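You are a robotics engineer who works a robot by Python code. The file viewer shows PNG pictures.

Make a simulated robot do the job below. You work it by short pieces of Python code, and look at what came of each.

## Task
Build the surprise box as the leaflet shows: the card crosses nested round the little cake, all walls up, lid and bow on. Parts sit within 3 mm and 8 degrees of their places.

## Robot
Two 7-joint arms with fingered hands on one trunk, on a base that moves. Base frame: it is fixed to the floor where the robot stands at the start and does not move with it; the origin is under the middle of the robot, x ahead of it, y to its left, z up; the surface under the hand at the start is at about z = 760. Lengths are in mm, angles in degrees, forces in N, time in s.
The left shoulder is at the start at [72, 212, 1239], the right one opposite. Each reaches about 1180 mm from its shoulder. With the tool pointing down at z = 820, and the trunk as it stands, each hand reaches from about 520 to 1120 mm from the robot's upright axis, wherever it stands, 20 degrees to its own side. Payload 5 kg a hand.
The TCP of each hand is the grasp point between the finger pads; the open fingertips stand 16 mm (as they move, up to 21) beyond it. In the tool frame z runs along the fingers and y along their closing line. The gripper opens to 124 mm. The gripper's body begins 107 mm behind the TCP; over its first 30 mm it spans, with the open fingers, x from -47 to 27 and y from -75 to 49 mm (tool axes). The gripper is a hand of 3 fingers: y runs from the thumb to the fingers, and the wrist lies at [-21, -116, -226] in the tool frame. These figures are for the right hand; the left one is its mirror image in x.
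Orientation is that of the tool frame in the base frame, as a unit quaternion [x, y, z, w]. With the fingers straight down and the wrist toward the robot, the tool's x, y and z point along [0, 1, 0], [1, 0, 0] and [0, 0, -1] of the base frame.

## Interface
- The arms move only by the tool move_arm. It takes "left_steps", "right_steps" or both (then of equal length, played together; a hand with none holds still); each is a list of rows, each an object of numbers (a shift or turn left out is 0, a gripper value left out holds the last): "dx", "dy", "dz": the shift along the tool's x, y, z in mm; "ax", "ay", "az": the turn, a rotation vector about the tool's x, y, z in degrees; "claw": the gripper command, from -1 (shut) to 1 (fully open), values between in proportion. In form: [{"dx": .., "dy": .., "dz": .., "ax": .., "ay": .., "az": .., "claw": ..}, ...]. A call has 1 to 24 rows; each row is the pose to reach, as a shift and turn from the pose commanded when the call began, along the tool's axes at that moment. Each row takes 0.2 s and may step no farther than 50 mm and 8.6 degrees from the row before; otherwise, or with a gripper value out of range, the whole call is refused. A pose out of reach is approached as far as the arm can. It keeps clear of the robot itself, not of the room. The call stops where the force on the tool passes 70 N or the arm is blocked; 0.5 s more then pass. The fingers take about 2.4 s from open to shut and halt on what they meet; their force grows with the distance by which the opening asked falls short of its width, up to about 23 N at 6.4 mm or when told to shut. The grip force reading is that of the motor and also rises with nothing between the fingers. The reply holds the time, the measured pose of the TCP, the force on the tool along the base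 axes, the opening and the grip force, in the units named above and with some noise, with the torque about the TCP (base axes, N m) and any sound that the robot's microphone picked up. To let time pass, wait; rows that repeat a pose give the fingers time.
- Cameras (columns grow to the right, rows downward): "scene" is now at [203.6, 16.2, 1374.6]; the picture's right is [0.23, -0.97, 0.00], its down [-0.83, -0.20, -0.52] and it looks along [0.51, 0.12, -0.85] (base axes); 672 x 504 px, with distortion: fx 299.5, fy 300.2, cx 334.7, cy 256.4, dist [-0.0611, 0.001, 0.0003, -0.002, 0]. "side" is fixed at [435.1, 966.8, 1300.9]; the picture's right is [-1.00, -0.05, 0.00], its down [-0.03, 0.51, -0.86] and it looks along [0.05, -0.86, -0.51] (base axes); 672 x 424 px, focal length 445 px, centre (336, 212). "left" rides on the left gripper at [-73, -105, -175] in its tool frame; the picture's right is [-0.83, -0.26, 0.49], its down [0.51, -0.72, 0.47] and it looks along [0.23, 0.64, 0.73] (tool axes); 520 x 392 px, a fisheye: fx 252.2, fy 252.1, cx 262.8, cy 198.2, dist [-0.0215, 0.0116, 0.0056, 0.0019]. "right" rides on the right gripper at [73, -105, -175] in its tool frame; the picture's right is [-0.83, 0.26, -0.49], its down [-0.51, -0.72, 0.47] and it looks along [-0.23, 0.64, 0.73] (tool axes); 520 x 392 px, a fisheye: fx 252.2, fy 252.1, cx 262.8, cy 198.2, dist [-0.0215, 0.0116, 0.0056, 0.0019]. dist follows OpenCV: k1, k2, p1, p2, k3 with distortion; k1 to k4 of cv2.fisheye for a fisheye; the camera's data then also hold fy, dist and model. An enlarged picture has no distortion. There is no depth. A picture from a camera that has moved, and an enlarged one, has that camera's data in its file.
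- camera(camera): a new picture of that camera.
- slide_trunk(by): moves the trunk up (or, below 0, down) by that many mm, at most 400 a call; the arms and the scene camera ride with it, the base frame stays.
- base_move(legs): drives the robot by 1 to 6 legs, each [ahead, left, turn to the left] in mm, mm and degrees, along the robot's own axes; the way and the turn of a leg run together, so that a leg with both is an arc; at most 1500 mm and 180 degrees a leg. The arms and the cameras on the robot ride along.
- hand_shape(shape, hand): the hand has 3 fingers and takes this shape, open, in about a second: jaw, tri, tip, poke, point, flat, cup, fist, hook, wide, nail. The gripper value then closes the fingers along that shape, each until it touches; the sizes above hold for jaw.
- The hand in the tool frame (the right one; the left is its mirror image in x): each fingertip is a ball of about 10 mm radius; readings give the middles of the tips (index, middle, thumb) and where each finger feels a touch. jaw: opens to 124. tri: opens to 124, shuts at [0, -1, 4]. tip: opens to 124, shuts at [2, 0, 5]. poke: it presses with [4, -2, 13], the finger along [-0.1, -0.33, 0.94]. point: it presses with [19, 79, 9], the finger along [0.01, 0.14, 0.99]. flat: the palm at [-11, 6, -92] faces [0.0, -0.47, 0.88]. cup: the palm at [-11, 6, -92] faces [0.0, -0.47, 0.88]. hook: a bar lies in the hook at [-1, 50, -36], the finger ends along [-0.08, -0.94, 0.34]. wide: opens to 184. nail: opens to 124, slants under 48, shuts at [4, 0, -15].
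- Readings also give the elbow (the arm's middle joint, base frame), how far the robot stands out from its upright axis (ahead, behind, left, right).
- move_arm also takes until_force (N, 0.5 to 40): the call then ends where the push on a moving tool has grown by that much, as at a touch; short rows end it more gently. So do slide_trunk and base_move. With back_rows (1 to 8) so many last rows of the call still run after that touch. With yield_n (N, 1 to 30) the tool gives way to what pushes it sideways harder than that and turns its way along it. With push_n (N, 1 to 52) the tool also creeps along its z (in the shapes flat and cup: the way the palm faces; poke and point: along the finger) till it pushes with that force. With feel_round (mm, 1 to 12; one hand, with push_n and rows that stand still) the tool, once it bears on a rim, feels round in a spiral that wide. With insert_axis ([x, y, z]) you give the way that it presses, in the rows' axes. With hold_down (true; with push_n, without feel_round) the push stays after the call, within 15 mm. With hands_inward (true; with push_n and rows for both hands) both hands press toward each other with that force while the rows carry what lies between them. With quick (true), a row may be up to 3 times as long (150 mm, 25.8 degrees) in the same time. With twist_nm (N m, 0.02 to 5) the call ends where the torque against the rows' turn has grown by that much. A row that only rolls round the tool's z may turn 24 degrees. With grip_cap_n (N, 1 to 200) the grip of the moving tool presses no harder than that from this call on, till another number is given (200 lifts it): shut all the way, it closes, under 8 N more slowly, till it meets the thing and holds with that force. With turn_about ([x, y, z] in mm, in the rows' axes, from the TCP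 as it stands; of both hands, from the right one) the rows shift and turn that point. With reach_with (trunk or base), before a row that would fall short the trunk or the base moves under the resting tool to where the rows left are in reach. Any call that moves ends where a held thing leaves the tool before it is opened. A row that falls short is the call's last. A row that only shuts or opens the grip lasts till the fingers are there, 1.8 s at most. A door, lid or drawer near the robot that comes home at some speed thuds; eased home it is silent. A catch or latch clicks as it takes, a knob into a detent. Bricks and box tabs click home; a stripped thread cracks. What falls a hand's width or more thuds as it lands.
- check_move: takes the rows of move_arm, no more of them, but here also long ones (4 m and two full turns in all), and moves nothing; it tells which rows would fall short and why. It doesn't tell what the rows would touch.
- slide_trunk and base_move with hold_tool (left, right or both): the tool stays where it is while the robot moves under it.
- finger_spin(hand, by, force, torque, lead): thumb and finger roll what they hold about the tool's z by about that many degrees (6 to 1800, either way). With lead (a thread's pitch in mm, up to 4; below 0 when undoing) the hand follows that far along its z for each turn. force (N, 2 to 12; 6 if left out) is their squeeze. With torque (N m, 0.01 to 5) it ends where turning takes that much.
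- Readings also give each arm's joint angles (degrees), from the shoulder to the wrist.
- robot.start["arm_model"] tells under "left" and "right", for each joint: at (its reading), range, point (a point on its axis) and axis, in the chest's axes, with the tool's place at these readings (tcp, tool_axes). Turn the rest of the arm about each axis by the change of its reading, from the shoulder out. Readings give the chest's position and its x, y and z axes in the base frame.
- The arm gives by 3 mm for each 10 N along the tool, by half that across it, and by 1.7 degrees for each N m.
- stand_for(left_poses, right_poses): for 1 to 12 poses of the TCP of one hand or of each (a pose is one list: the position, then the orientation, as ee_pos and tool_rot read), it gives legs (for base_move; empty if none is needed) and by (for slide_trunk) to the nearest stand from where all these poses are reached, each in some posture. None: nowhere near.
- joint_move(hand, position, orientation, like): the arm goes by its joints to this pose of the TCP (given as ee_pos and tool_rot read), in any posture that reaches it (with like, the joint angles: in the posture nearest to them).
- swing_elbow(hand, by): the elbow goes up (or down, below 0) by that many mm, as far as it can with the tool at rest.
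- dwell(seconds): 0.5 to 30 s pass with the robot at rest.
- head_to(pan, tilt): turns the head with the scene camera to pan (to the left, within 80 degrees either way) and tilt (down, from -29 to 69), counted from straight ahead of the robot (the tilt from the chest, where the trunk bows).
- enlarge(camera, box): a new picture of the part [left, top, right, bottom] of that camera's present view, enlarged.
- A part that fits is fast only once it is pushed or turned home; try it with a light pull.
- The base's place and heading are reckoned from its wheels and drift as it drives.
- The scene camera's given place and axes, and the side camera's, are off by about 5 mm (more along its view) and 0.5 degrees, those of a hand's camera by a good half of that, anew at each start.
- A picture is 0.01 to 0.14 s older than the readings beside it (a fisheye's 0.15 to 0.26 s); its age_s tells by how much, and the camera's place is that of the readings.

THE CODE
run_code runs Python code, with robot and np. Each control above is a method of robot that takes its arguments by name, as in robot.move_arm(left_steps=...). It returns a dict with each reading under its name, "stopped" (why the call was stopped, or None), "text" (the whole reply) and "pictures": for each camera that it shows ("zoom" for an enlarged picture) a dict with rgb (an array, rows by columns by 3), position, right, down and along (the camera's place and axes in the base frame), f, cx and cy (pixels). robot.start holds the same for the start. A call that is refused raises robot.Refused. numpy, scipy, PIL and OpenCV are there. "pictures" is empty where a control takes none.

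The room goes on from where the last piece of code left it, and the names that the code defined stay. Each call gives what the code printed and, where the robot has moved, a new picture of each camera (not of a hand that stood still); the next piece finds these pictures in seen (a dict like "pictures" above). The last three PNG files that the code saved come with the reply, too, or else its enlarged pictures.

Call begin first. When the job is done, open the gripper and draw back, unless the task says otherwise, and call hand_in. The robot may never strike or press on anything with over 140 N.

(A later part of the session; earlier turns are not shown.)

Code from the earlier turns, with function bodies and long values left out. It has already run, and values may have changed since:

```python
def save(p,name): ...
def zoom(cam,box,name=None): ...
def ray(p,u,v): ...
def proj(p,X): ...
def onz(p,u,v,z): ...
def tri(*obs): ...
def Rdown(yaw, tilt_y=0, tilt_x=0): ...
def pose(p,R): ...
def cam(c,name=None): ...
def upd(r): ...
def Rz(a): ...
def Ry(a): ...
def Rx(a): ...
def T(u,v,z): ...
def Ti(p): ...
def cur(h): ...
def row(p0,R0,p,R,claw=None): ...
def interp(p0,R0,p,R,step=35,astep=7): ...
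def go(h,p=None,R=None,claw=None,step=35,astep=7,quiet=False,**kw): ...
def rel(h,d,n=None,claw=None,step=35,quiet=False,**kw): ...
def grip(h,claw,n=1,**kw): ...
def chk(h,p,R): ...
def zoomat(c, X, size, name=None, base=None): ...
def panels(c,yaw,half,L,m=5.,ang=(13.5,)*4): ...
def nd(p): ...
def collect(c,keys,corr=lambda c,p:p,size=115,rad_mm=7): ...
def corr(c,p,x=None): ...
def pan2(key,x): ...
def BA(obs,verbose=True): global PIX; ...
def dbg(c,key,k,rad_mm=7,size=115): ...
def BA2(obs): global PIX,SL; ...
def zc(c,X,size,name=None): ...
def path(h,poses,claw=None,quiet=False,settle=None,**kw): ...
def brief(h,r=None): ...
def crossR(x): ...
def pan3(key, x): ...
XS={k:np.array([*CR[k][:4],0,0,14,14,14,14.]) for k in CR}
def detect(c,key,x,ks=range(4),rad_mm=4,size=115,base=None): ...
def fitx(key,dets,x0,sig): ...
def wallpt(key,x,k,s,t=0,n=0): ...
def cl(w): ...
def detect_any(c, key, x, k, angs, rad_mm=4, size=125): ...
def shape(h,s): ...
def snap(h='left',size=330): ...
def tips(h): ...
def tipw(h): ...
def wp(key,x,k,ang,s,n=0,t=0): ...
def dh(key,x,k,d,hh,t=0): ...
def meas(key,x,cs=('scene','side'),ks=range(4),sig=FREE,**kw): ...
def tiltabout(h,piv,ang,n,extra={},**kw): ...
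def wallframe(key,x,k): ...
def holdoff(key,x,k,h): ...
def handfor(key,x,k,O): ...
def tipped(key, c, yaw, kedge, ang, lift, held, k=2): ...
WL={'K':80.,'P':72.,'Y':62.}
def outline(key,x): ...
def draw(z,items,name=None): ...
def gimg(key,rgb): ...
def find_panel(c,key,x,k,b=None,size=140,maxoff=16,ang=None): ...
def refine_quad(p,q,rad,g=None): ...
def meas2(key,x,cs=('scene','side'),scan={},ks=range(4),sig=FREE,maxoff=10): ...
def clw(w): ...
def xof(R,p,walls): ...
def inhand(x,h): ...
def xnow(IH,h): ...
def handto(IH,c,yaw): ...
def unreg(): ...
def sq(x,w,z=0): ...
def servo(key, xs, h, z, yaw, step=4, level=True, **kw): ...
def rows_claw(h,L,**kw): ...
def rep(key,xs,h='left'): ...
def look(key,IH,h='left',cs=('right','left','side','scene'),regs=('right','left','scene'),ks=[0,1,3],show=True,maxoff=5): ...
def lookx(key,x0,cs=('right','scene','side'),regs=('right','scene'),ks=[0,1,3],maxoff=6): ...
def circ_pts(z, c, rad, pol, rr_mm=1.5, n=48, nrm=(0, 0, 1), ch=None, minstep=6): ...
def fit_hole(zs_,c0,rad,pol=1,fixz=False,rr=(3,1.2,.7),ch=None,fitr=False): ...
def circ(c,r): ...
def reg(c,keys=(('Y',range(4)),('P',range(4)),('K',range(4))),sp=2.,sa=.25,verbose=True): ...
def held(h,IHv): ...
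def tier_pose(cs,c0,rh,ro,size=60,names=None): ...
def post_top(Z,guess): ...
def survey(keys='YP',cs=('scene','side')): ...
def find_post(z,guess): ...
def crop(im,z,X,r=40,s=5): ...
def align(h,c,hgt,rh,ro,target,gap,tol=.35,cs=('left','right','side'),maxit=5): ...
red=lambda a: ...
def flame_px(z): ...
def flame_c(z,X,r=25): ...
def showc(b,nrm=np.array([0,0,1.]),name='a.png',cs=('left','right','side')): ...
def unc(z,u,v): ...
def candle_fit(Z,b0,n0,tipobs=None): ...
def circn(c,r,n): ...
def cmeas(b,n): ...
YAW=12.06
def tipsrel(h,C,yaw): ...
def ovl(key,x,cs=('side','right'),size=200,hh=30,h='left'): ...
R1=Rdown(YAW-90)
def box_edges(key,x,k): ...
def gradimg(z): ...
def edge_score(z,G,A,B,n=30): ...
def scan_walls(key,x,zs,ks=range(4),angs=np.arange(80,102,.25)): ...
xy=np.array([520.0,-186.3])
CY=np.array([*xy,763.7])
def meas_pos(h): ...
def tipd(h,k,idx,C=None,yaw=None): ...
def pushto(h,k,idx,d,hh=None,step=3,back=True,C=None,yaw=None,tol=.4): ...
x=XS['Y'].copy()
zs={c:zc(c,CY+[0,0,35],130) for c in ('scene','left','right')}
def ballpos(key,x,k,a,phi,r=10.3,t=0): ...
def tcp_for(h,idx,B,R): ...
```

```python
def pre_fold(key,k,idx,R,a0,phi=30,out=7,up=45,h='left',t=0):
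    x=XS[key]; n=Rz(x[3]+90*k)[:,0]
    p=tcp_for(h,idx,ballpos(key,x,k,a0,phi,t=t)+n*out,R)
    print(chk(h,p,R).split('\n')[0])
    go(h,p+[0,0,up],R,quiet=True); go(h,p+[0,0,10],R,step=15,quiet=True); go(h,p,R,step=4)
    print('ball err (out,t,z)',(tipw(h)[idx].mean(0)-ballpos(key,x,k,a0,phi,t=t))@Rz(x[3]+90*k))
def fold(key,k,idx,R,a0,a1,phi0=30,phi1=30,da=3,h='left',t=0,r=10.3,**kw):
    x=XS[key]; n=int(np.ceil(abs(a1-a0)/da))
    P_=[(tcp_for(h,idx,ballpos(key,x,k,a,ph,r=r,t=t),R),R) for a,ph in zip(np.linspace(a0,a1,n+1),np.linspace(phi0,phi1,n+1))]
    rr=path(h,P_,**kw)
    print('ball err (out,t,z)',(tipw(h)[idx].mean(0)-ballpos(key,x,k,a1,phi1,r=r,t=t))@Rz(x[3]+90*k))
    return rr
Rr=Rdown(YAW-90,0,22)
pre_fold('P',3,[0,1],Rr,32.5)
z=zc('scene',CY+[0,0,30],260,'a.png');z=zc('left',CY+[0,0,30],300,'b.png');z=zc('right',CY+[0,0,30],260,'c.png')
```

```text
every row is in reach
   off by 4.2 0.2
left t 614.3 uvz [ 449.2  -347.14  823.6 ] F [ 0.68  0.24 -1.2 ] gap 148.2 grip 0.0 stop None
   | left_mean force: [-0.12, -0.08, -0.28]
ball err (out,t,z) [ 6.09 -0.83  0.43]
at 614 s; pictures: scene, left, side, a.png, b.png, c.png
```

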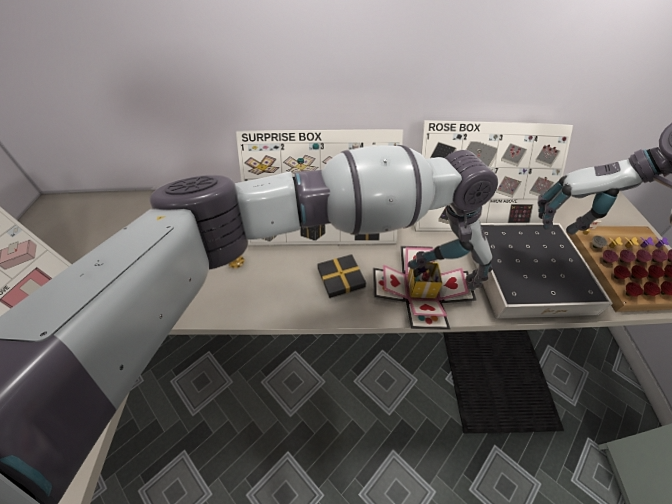

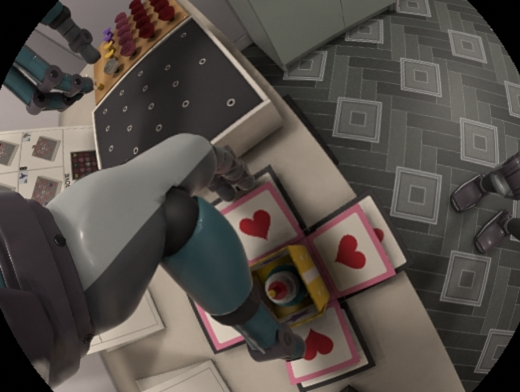

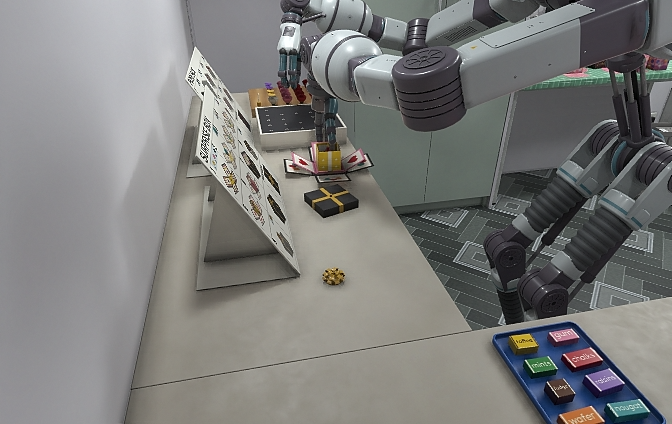

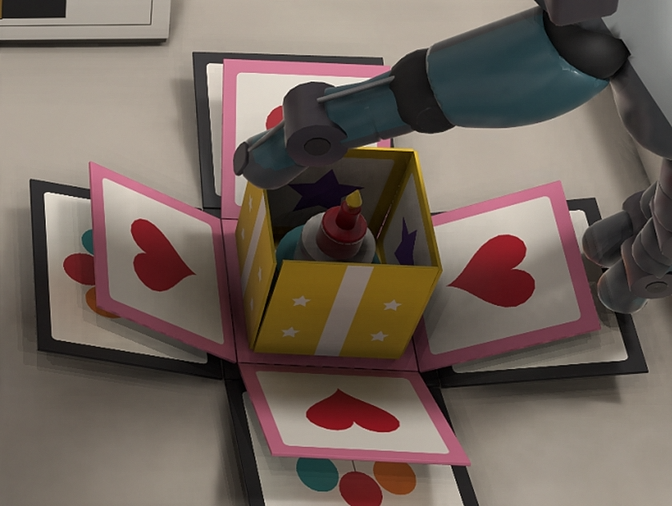

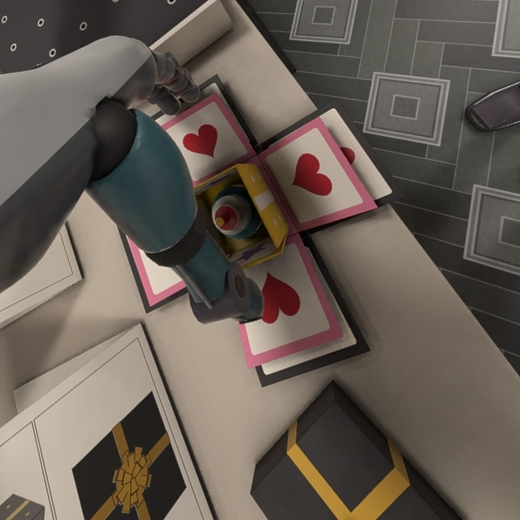

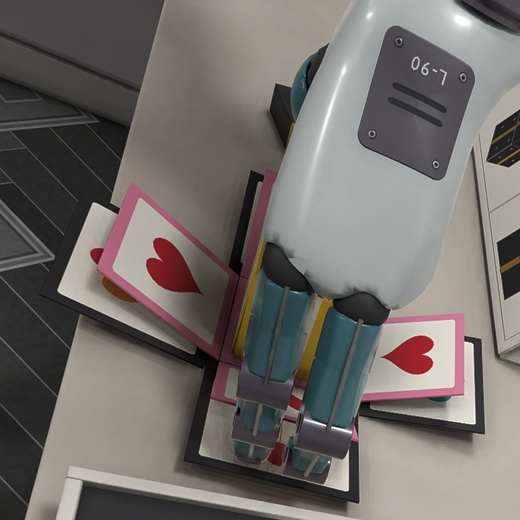

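```python
go('left',tcp_for('left',[0,1],ballpos('P',XS['P'],3,32.5,35),Rr),Rr,step=2.5,quiet=True)
fold('P',3,[0,1],Rr,32.5,50,35,35,da=2.5)
x=XS['P'].copy(); x[9]=50
zs={c:zc(c,CY+[0,-30,35],200) for c in ('scene','left','right')}
scan_walls('P',x,zs,ks=[3],angs=np.arange(30,70,.25))
for c,n in zip(('scene','left','right'),'abc'): draw(zs[c],[(o,(0,255,0)) for o in outline('P',x)],n+'.png')
```

```text
left t 617.5 uvz [ 448.61 -326.01  837.7 ] F [ 0.9  -0.13  0.1 ] gap 148.2 grip 0.1 stop None
   | left_mean force: [0.05, -0.41, -0.18]
ball err (out,t,z) [-0.22 -2.7  -1.02]
P 3 [('scene', 50.5, 0.23, 0.05), ('left', 50.25, 0.22, 0.08), ('right', 59.25, 0.16, 0.09)]
at 618 s; pictures: scene, left, side, a.png, b.png, c.png
```

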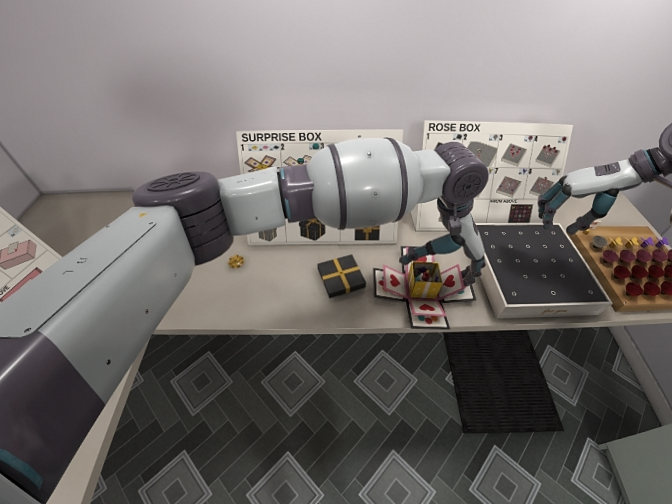

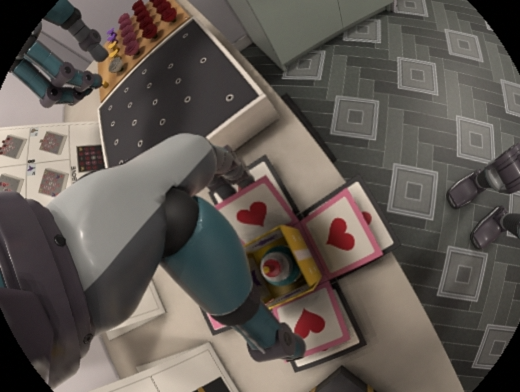

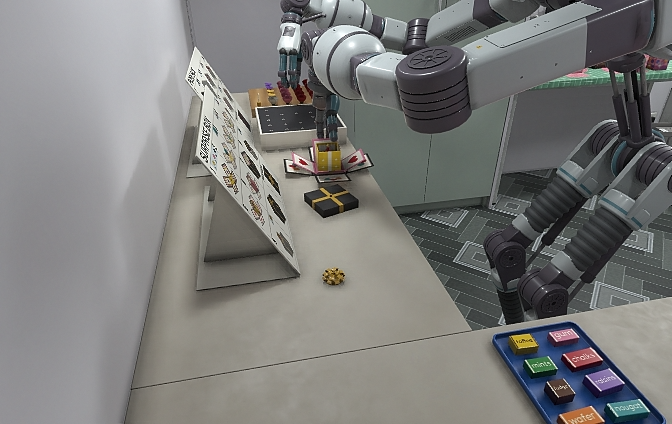

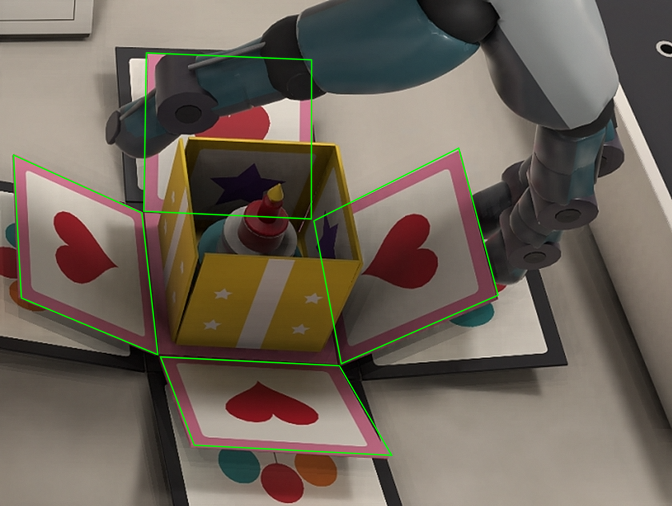

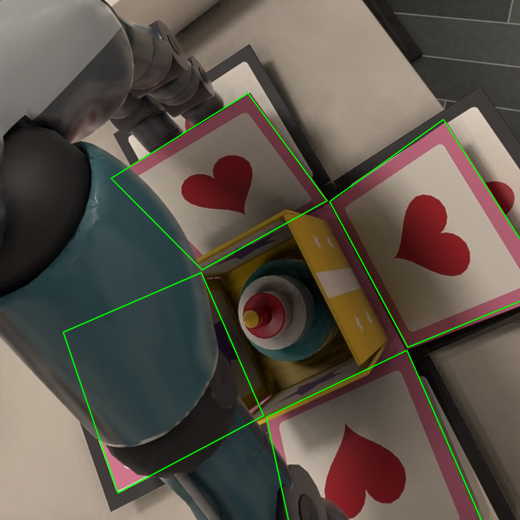

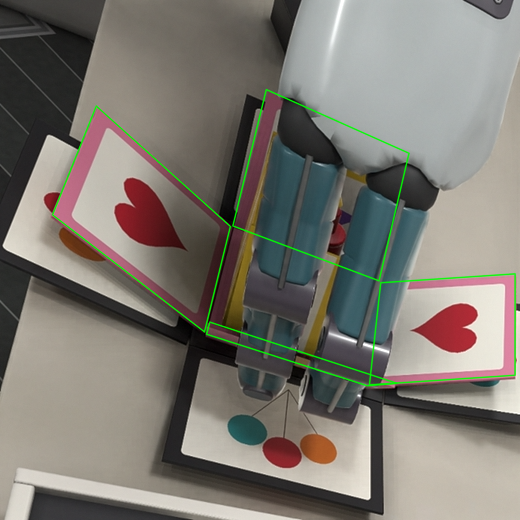

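```python
def ballpos2(key,x,k,a,r=10.3,t=0,phi=35,ds90=6):
    if a<=90-phi: return ballpos(key,x,k,a,phi,r,t)
    return wp(key,x,k,a,WL[key]-ds90*(a-(90-phi))/phi,-1.5-r,t)
def fold2(key,k,idx,R,a0,a1,da=3,h='left',t=0,r=10.3,phi=35,**kw):
    x=XS[key]; n=int(np.ceil(abs(a1-a0)/da))
    P_=[(tcp_for(h,idx,ballpos2(key,x,k,a,r,t,phi),R),R) for a in np.linspace(a0,a1,n+1)]
    rr=path(h,P_,**kw)
    print('ball err (out,t,z)',(tipw(h)[idx].mean(0)-ballpos2(key,x,k,a1,r,t,phi))@Rz(x[3]+90*k))
    return rr
def look(key,x,cs,ks=range(4),angs=np.arange(78,100,.25),off=(0,0,35),size=160):
    zs={c:zc(c,CY+off,size) for c in cs}
    scan_walls(key,x,zs,ks=ks,angs=angs)
    for c,n in zip(cs,'abc'): draw(zs[c],[(o,(0,255,0)) for o in outline(key,x)],n+'.png')
fold2('P',3,[0,1],Rr,50,85)
x=XS['P'].copy(); x[9]=85
look('P',x,('scene','left'),[3])
```

```text
left t 620.6 uvz [ 453.93 -287.71  858.  ] F [ 0.32  0.02 -0.1 ] gap 148.2 grip 0.1 stop None
   | left_mean force: [-0.18, 0.07, -0.35]
ball err (out,t,z) [-0.48  0.31  1.99]
P 3 [('scene', 85.5, 0.23, 0.11), ('left', 85.25, 0.23, 0.09)]
at 621 s; pictures: scene, left, side, a.png, b.png
```

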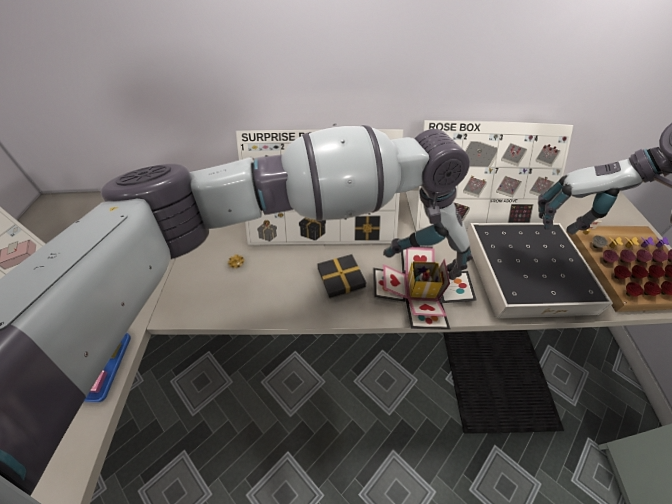

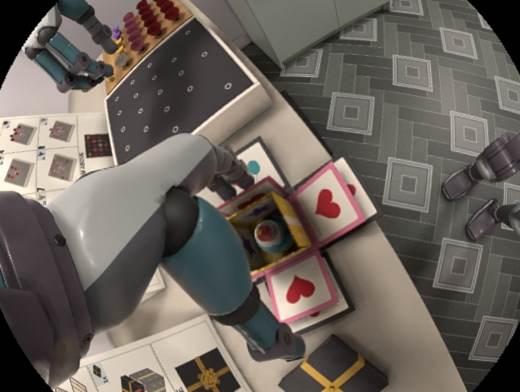

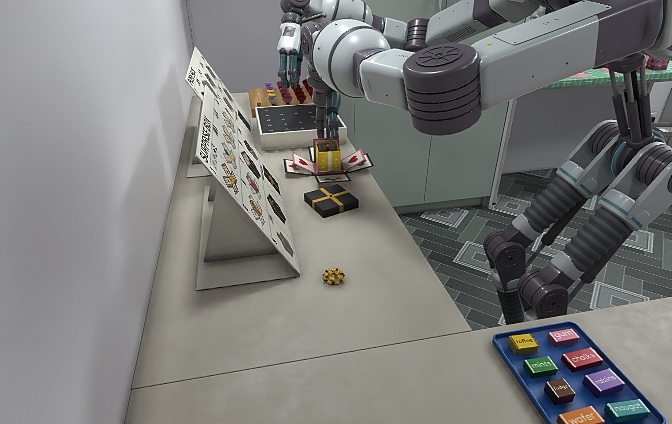

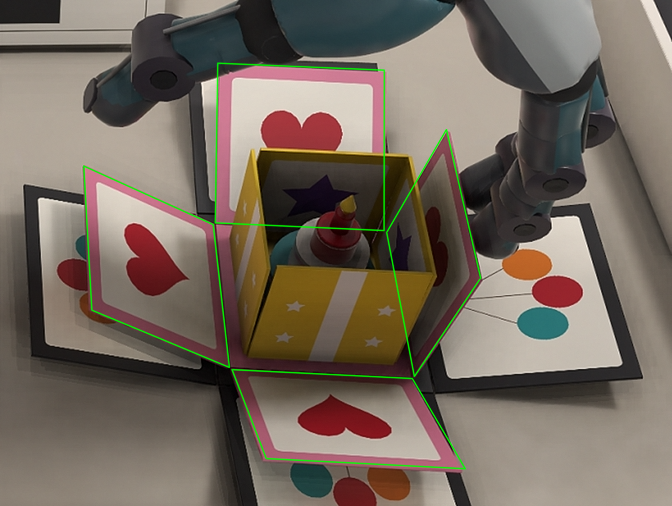

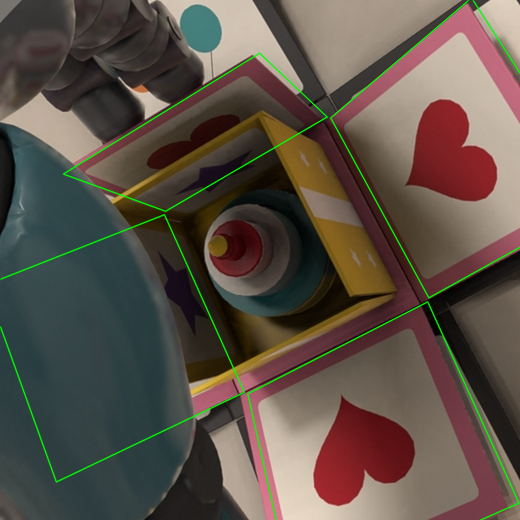

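```python
fold2('P',3,[0,1],Rr,85,89.7,da=1.5)
n=Rz(YAW+270)[:,0]
rel('left',n*12,step=6,quiet=True); rel('left',[0,0,45],quiet=True)
XS['P'][9]=90
zs={c:zc(c,CY+[0,0,35],150) for c in ('scene','left','right')}
scan_walls('P',XS['P'],zs,ks=[3]); scan_walls('Y',XS['Y'],zs)
for c,n in zip(zs,'abc'): draw(zs[c],[(o,(0,255,0)) for o in outline('P',XS['P'])]+[(o,(0,255,255)) for o in outline('Y',XS['Y'])],n+'.png')
```

```text
left t 622.1 uvz [ 452.1  -284.45  855.6 ] F [-0.47 -0.6  -0.7 ] gap 148.2 grip 0.1 stop None
   | left_mean force: [0.24, -0.34, -0.08]
ball err (out,t,z) [ 1.7  -0.95 -1.  ]
P 3 [('scene', 92.0, 0.22, 0.12), ('left', 97.75, 0.22, 0.11), ('right', 88.0, 0.22, 0.11)]
Y 0 [('scene', 92.0, 0.24, 0.05), ('left', 91.75, 0.24, 0.09), ('right', 92.0, 0.14, 0.09)]
Y 1 [('scene', 88.5, 0.23, 0.1), ('left', 88.5, 0.24, 0.1), ('right', 88.75, 0.13, 0.07)]
Y 2 [('scene', 92.25, 0.24, 0.08), ('left', 92.75, 0.2, 0.1), ('right', 92.5, 0.24, 0.12)]
Y 3 [('scene', 91.5, 0.24, 0.13), ('left', 91.0, 0.24, 0.12), ('right', 91.25, 0.23, 0.09)]
at 624 s; pictures: scene, left, side, a.png, b.png, c.png
```

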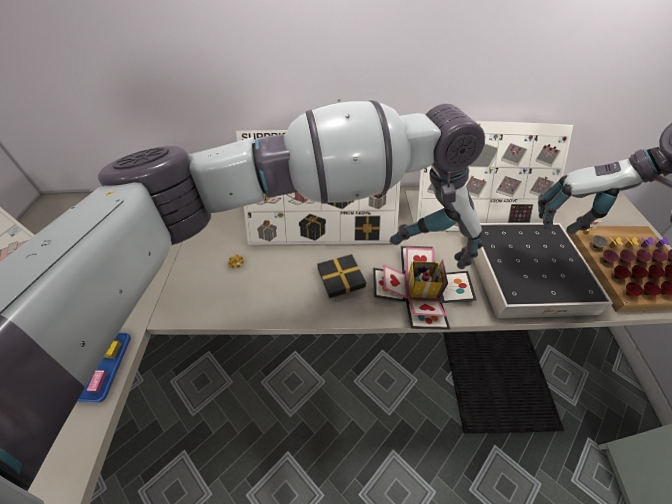

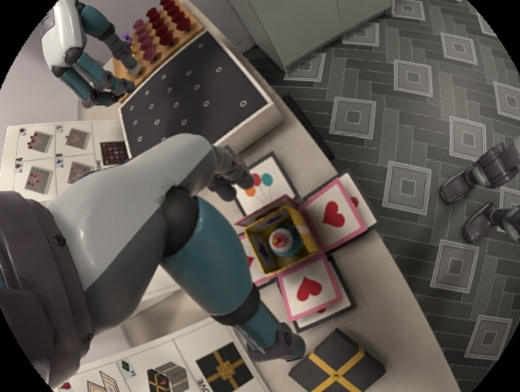

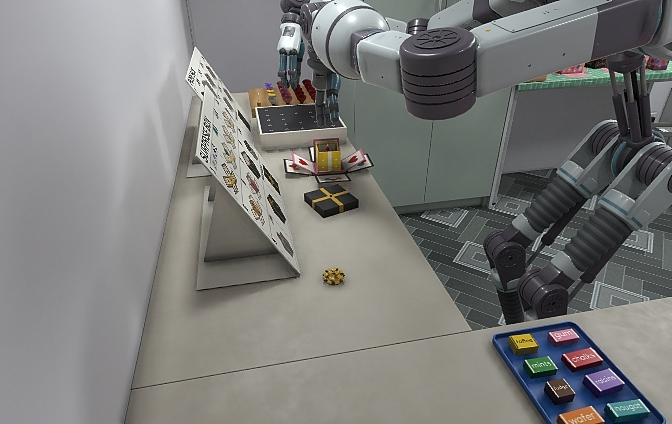

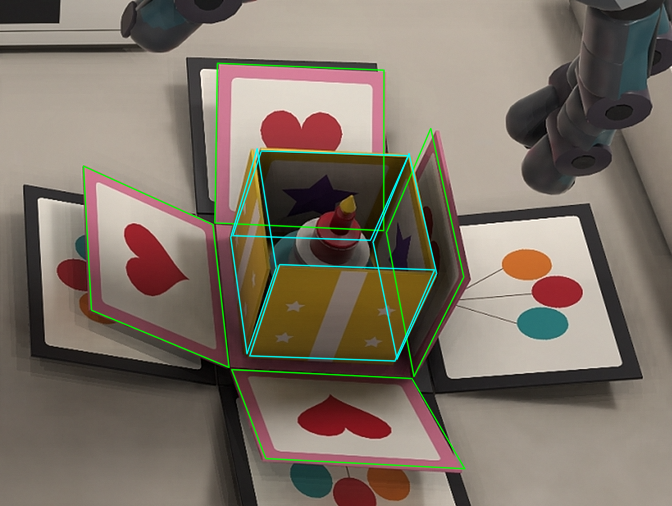

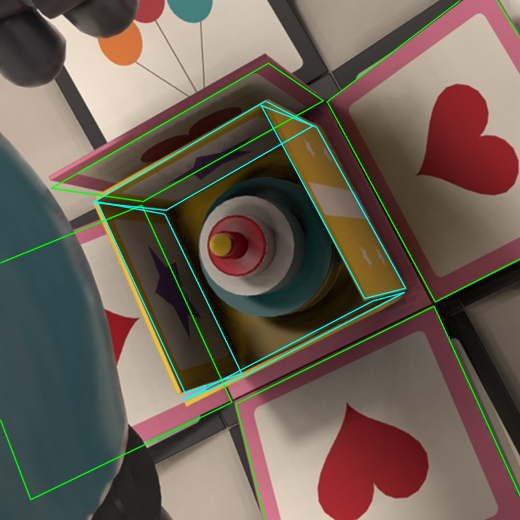

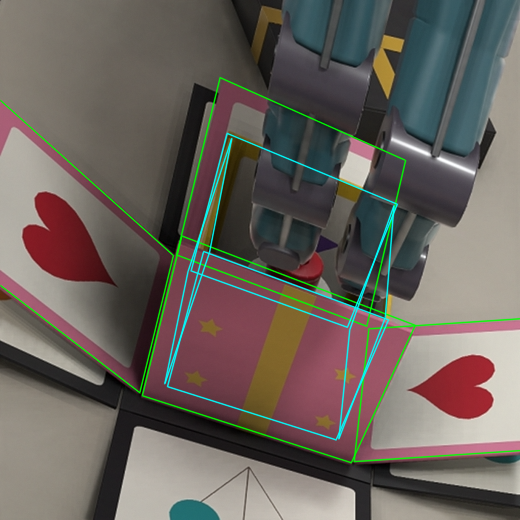

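```python
XS['P'][9]=88.4; XS['Y'][:2]+=Rz(YAW)[:2,1]*1.3; XS['Y'][6:]=[92,89.7,92.4,90.2]
Rl=Rdown(YAW-90,0,-22)
go('left',[*xy,915],R1,quiet=True)
go('left',[*xy,915],Rl,quiet=True)
pre_fold('P',1,[2],Rl,31.2,phi=35,up=60)
z=zc('scene',CY+[0,30,30],260,'a.png');z=zc('left',CY+[0,30,30],300,'b.png');z=zc('side',CY+[0,0,30],260,'c.png')
```

```text
every row is in reach
   off by 2.3 0.3
left t 630.3 uvz [ 460.5  -275.99  818.1 ] F [0.49 0.7  0.3 ] gap 148.2 grip 0.2 stop None
   | left_mean force: [0.37, -0.46, -0.41]
ball err (out,t,z) [ 6.34  0.03 -1.11]
at 630 s; pictures: scene, left, side, a.png, b.png, c.png
```

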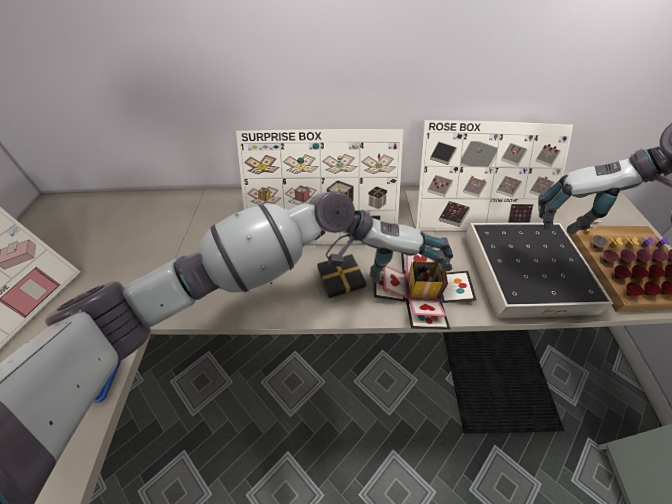

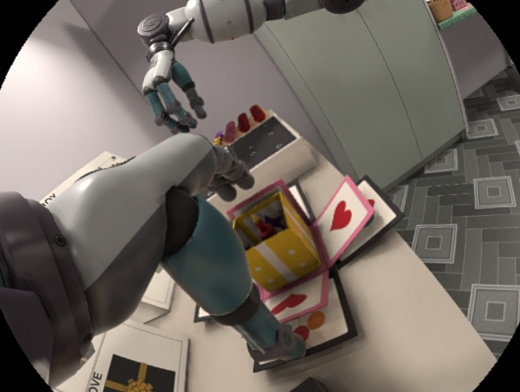

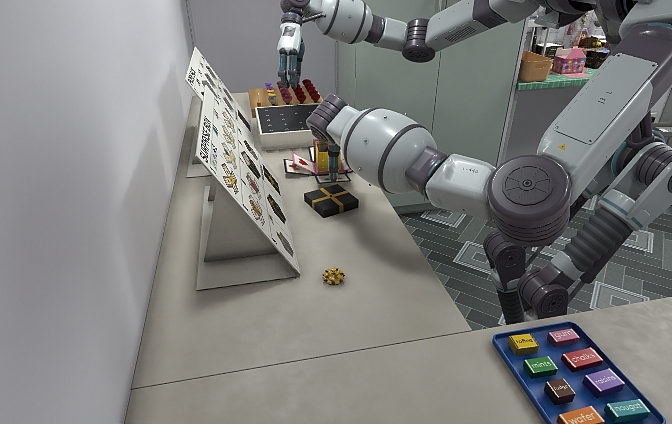

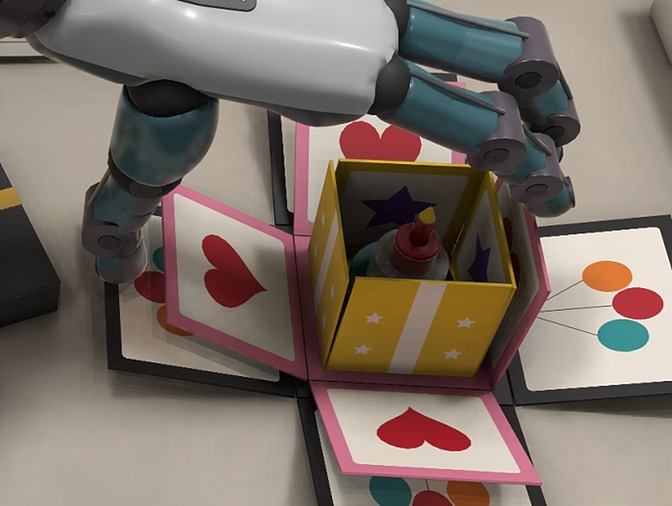

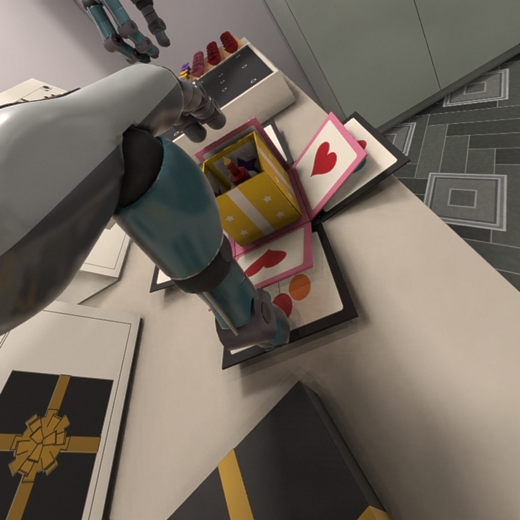

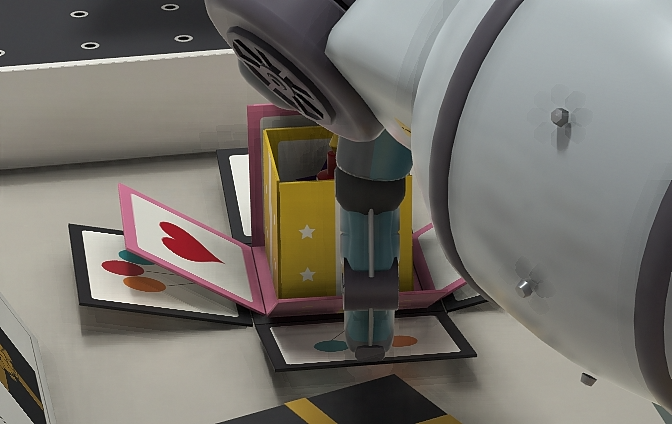

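```python
def bp3(key,x,k,a,do,dz,t=0):
    return wp(key,x,k,a,WL[key],-1.5,t)+Rz(x[3]+90*k)[:,0]*do-np.array([0,0,dz])
def fold3(key,k,idx,R,A,DO,DZ,da=2.5,h='left',t=0,**kw):
    x=XS[key]; n=int(np.ceil(abs(A[-1]-A[0])/da)); aa=np.linspace(A[0],A[-1],n+1)
    B=[bp3(key,x,k,a,np.interp(a,A,DO),np.interp(a,A,DZ),t) for a in aa]
    rr=path(h,[(tcp_for(h,idx,b,R),R) for b in B],**kw)
    print('ball err (out,t,z)',(tipw(h)[idx].mean(0)-B[-1])@Rz(x[3]+90*k))
    return rr
go('left',tcp_for('left',[2],bp3('P',XS['P'],1,31.2,11.3,7),Rl),Rl,step=2.5,quiet=True)
fold3('P',1,[2],Rl,[31.2,55],[11,9.5],[7,4.5])
x=XS['P'].copy(); x[7]=55
look('P',x,('scene','left'),[1],angs=np.arange(30,70,.25),off=(0,20,35),size=200)
```

```text
left t 633.9 uvz [ 458.7  -301.56  843.7 ] F [-0.78 -0.21 -1.1 ] gap 148.2 grip 0.0 stop None
   | left_mean force: [0.04, -0.17, -0.04]
ball err (out,t,z) [0.34 0.47 1.05]
P 1 [('scene', 55.5, 0.18, 0.08), ('left', 54.25, 0.14, 0.07)]
at 634 s; pictures: scene, left, side, a.png, b.png
```

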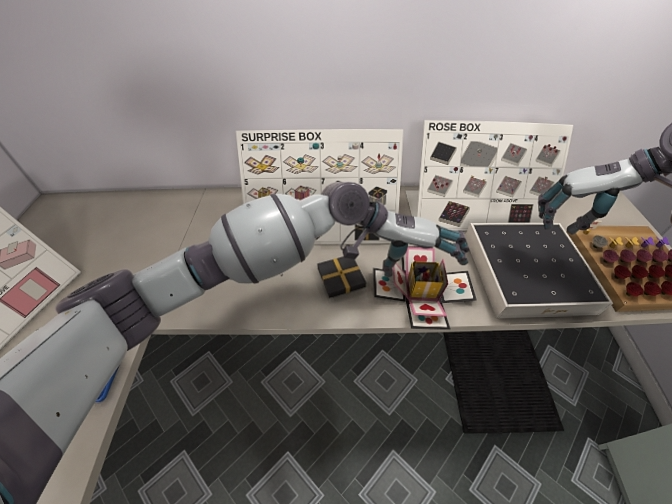

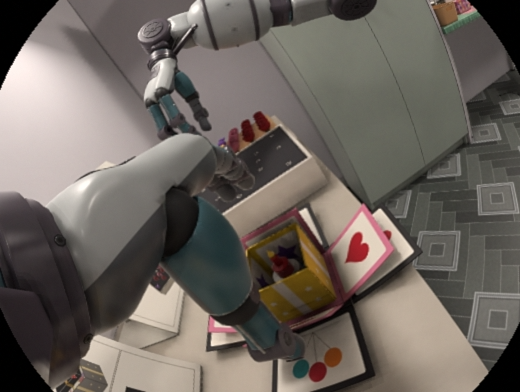

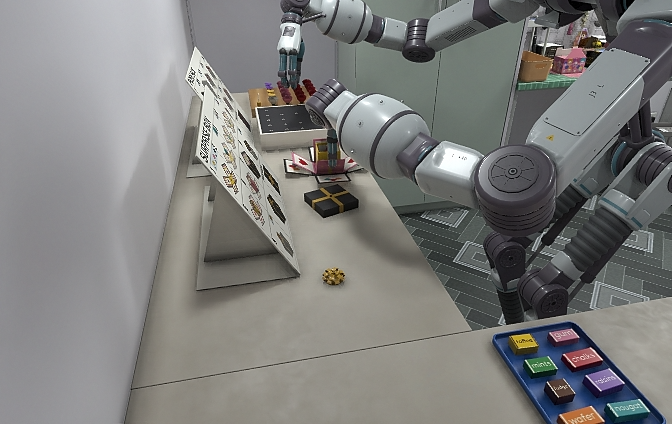

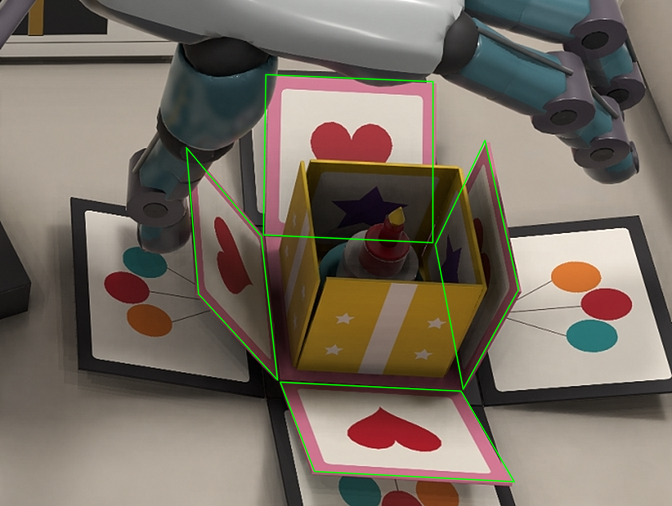

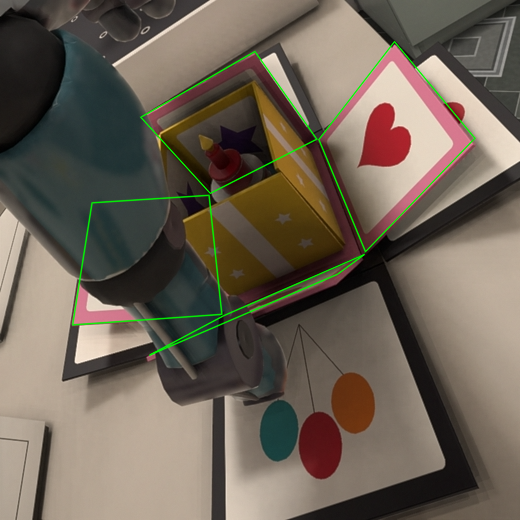

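```python
fold3('P',1,[2],Rl,[55,87],[9.5,10.2],[4.5,6],da=3)
YP=XS['P'][3]; CP=XS['P'][:3].copy()
pushto('left',1,[2],38+1.5+10.2,C=CP,yaw=YP,back=False)
n=Rz(YAW+90)[:,0]
rel('left',n*12,step=6,quiet=True); rel('left',[0,0,45],quiet=True)
XS['P'][7]=90
look('P',XS['P'],('scene','left','right'),[1,3],angs=np.arange(85,94,.25))
```

```text
left t 636.8 uvz [ 456.01 -340.03  854.8 ] F [-0.   -0.41 -0.2 ] gap 148.2 grip 0.1 stop None
   | left_mean force: [0.26, 0.17, 0.16]
ball err (out,t,z) [-1.7  -0.02 -0.25]
wall 1 tip d,h [48.38 64.58] n 3
P 1 [('scene', 90.75, 0.23, 0.14), ('left', 90.0, 0.14, 0.07), ('right', 91.25, 0.22, 0.09)]
P 3 [('scene', 88.25, 0.22, 0.14), ('left', 88.0, 0.22, 0.12), ('right', 88.0, 0.22, 0.1)]
at 641 s; pictures: scene, left, side, a.png, b.png, c.png
```

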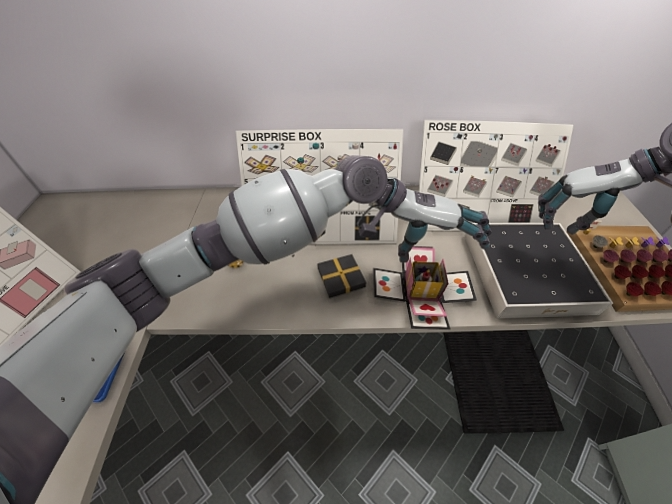

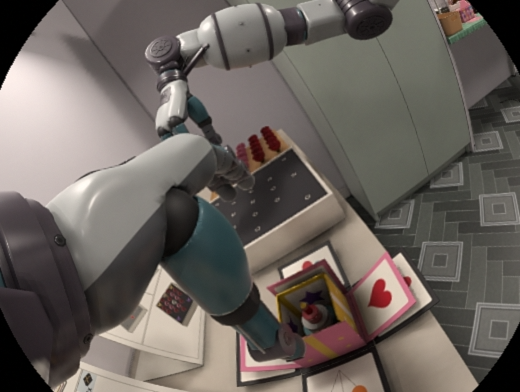

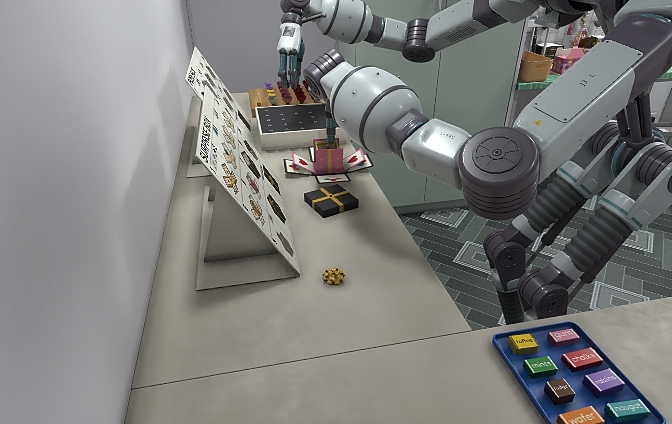

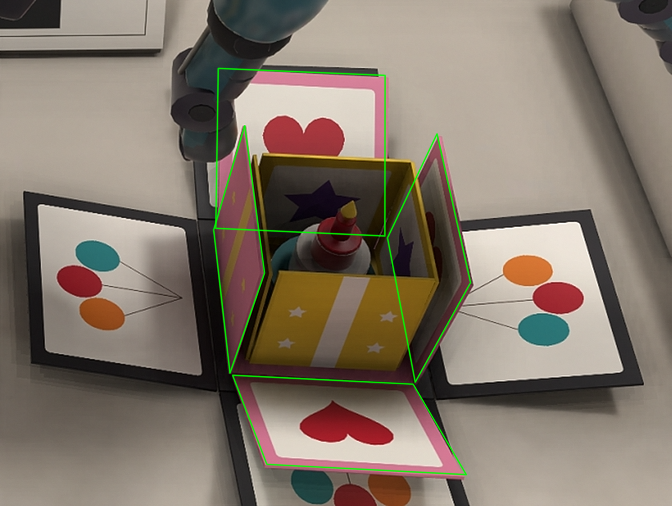

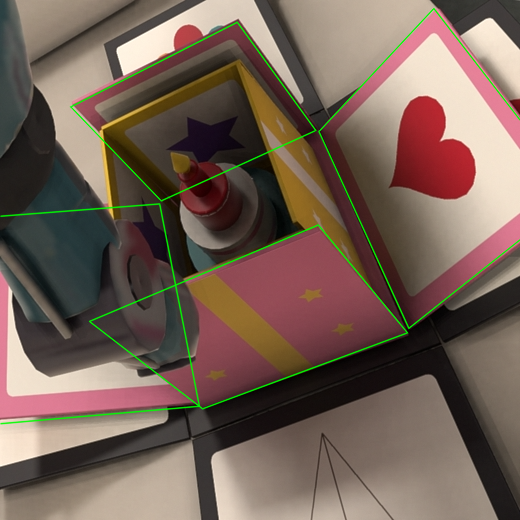

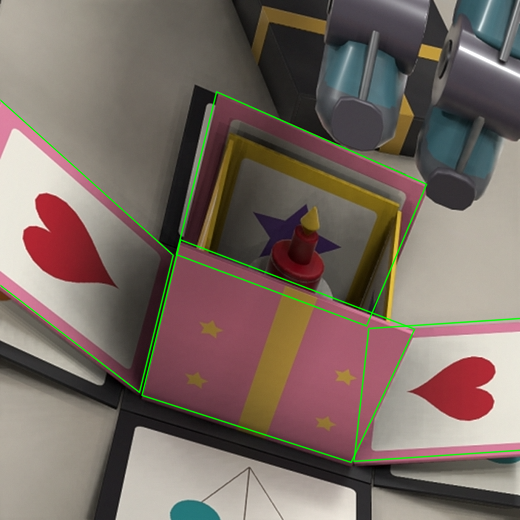

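```python
XS['P'][7]=90.8
go('left',[*xy,905],Rl,quiet=True)
Rr2=Rdown(YAW-90,0,10)
go('left',[*xy,905],Rr2,quiet=True)
p=tcp_for('left',[0,1],bp3('P',XS['P'],3,88,10.3+9,6),Rr2)
go('left',p+[0,0,20],Rr2,quiet=True); go('left',p,Rr2,step=7)
pushto('left',3,[0,1],38+1.5+10.3,C=CP,yaw=YP,back=False)
n=Rz(YAW+270)[:,0]
rel('left',n*12,step=6,quiet=True); rel('left',[0,0,45],quiet=True)
XS['P'][9]=90
look('P',XS['P'],('scene','left','right'),[1,3],angs=np.arange(86,93,.25))
```

```text
left t 645.5 uvz [ 454.54 -290.56  838.3 ] F [-0.48  0.13 -0.7 ] gap 148.2 grip 0.0 stop None
   | left_mean force: [0.16, 0.37, -0.36]
   off by 2.1 0.4
wall 3 tip d,h [48.73 64.49] n 3
P 1 [('scene', 90.75, 0.23, 0.15), ('left', 91.5, 0.23, 0.1), ('right', 91.75, 0.09, 0.08)]
P 3 [('scene', 90.0, 0.21, 0.12), ('left', 90.0, 0.2, 0.09), ('right', 89.25, 0.22, 0.11)]
at 651 s; pictures: scene, left, side, a.png, b.png, c.png
```

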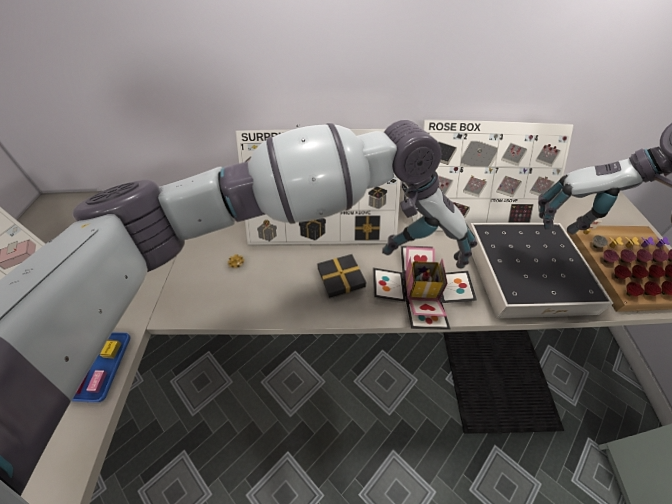

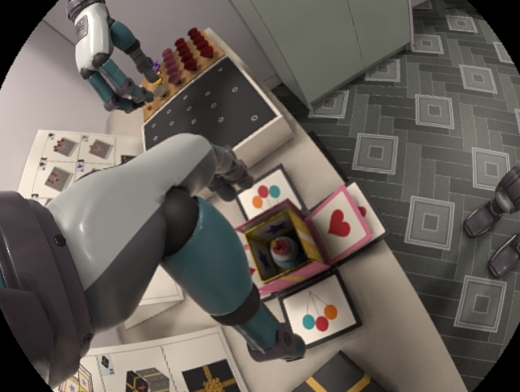

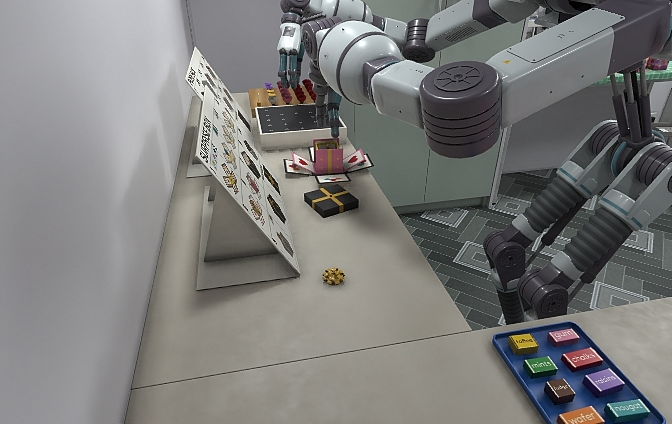

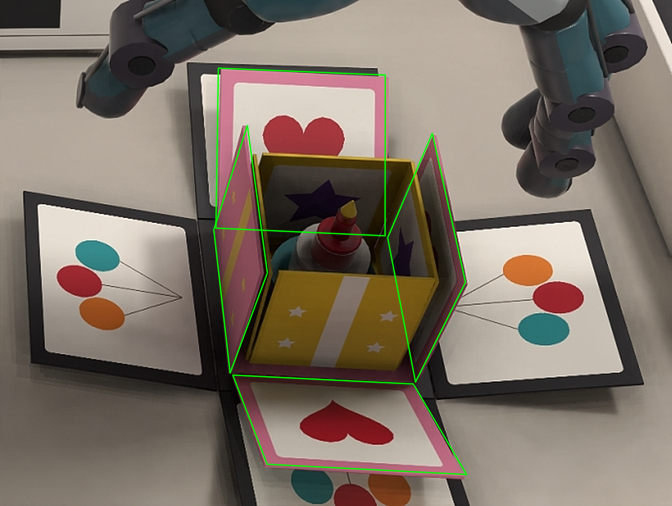

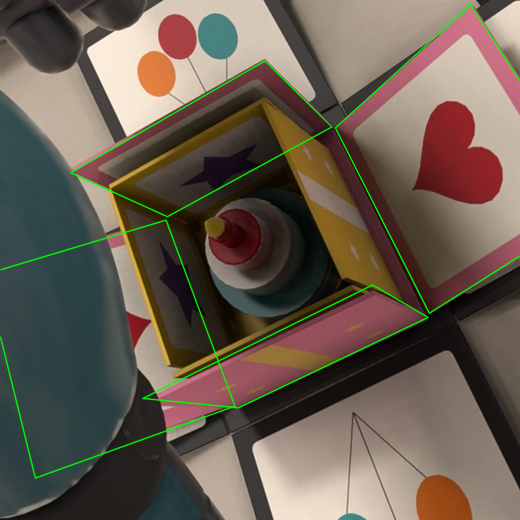

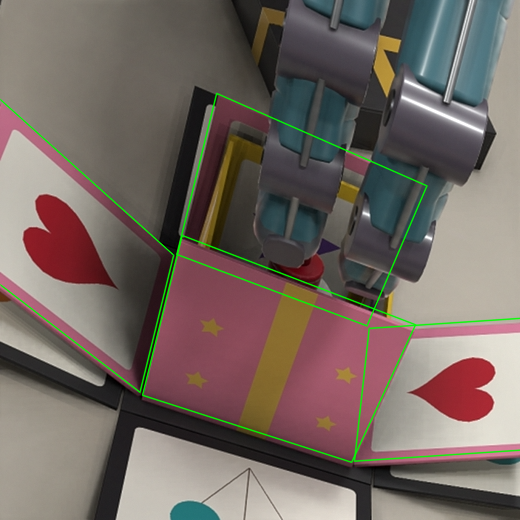

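```python
go('left',[*xy,915],R1,quiet=True)
go('left',[*xy,915],Rdown(YP),quiet=True)
Rf=Rdown(YP,0,22)
go('left',[*xy,915],Rf,quiet=True)
pre_fold('P',0,[0,1],Rf,31.8,phi=35,up=60)
go('left',tcp_for('left',[0,1],bp3('P',XS['P'],0,31.8,10.5,7),Rf),Rf,step=2.5,quiet=True)
fold3('P',0,[0,1],Rf,[31.8,55],[10,8.8],[7,5.5])
x=XS['P'].copy(); x[6]=55
look('P',x,('side','right'),[0],angs=np.arange(30,70,.25),off=(20,0,35),size=220)
```

```text
off by 4.5 0.4
   off by 3.8 0.3
   off by 2.2 0.4
every row is in reach
   off by 2.1 0.3
left t 659.9 uvz [ 494.36 -315.81  820.  ] F [-0.07  0.12  0.2 ] gap 148.2 grip 0.1 stop None
   | left_mean force: [0.07, -0.22, 0.13]
ball err (out,t,z) [ 7.84  0.76 -1.31]
left t 663.7 uvz [ 468.41 -315.46  843.6 ] F [-1.19 -0.21  1.  ] gap 148.2 grip 0.1 stop None
   | left_mean force: [-0.02, 0.26, 0.39]
ball err (out,t,z) [1.06 0.2  0.63]
P 0 [('side', 53.25, 0.23, 0.08), ('right', 53.25, 0.24, 0.1)]
at 664 s; pictures: scene, left, side, a.png, b.png
```

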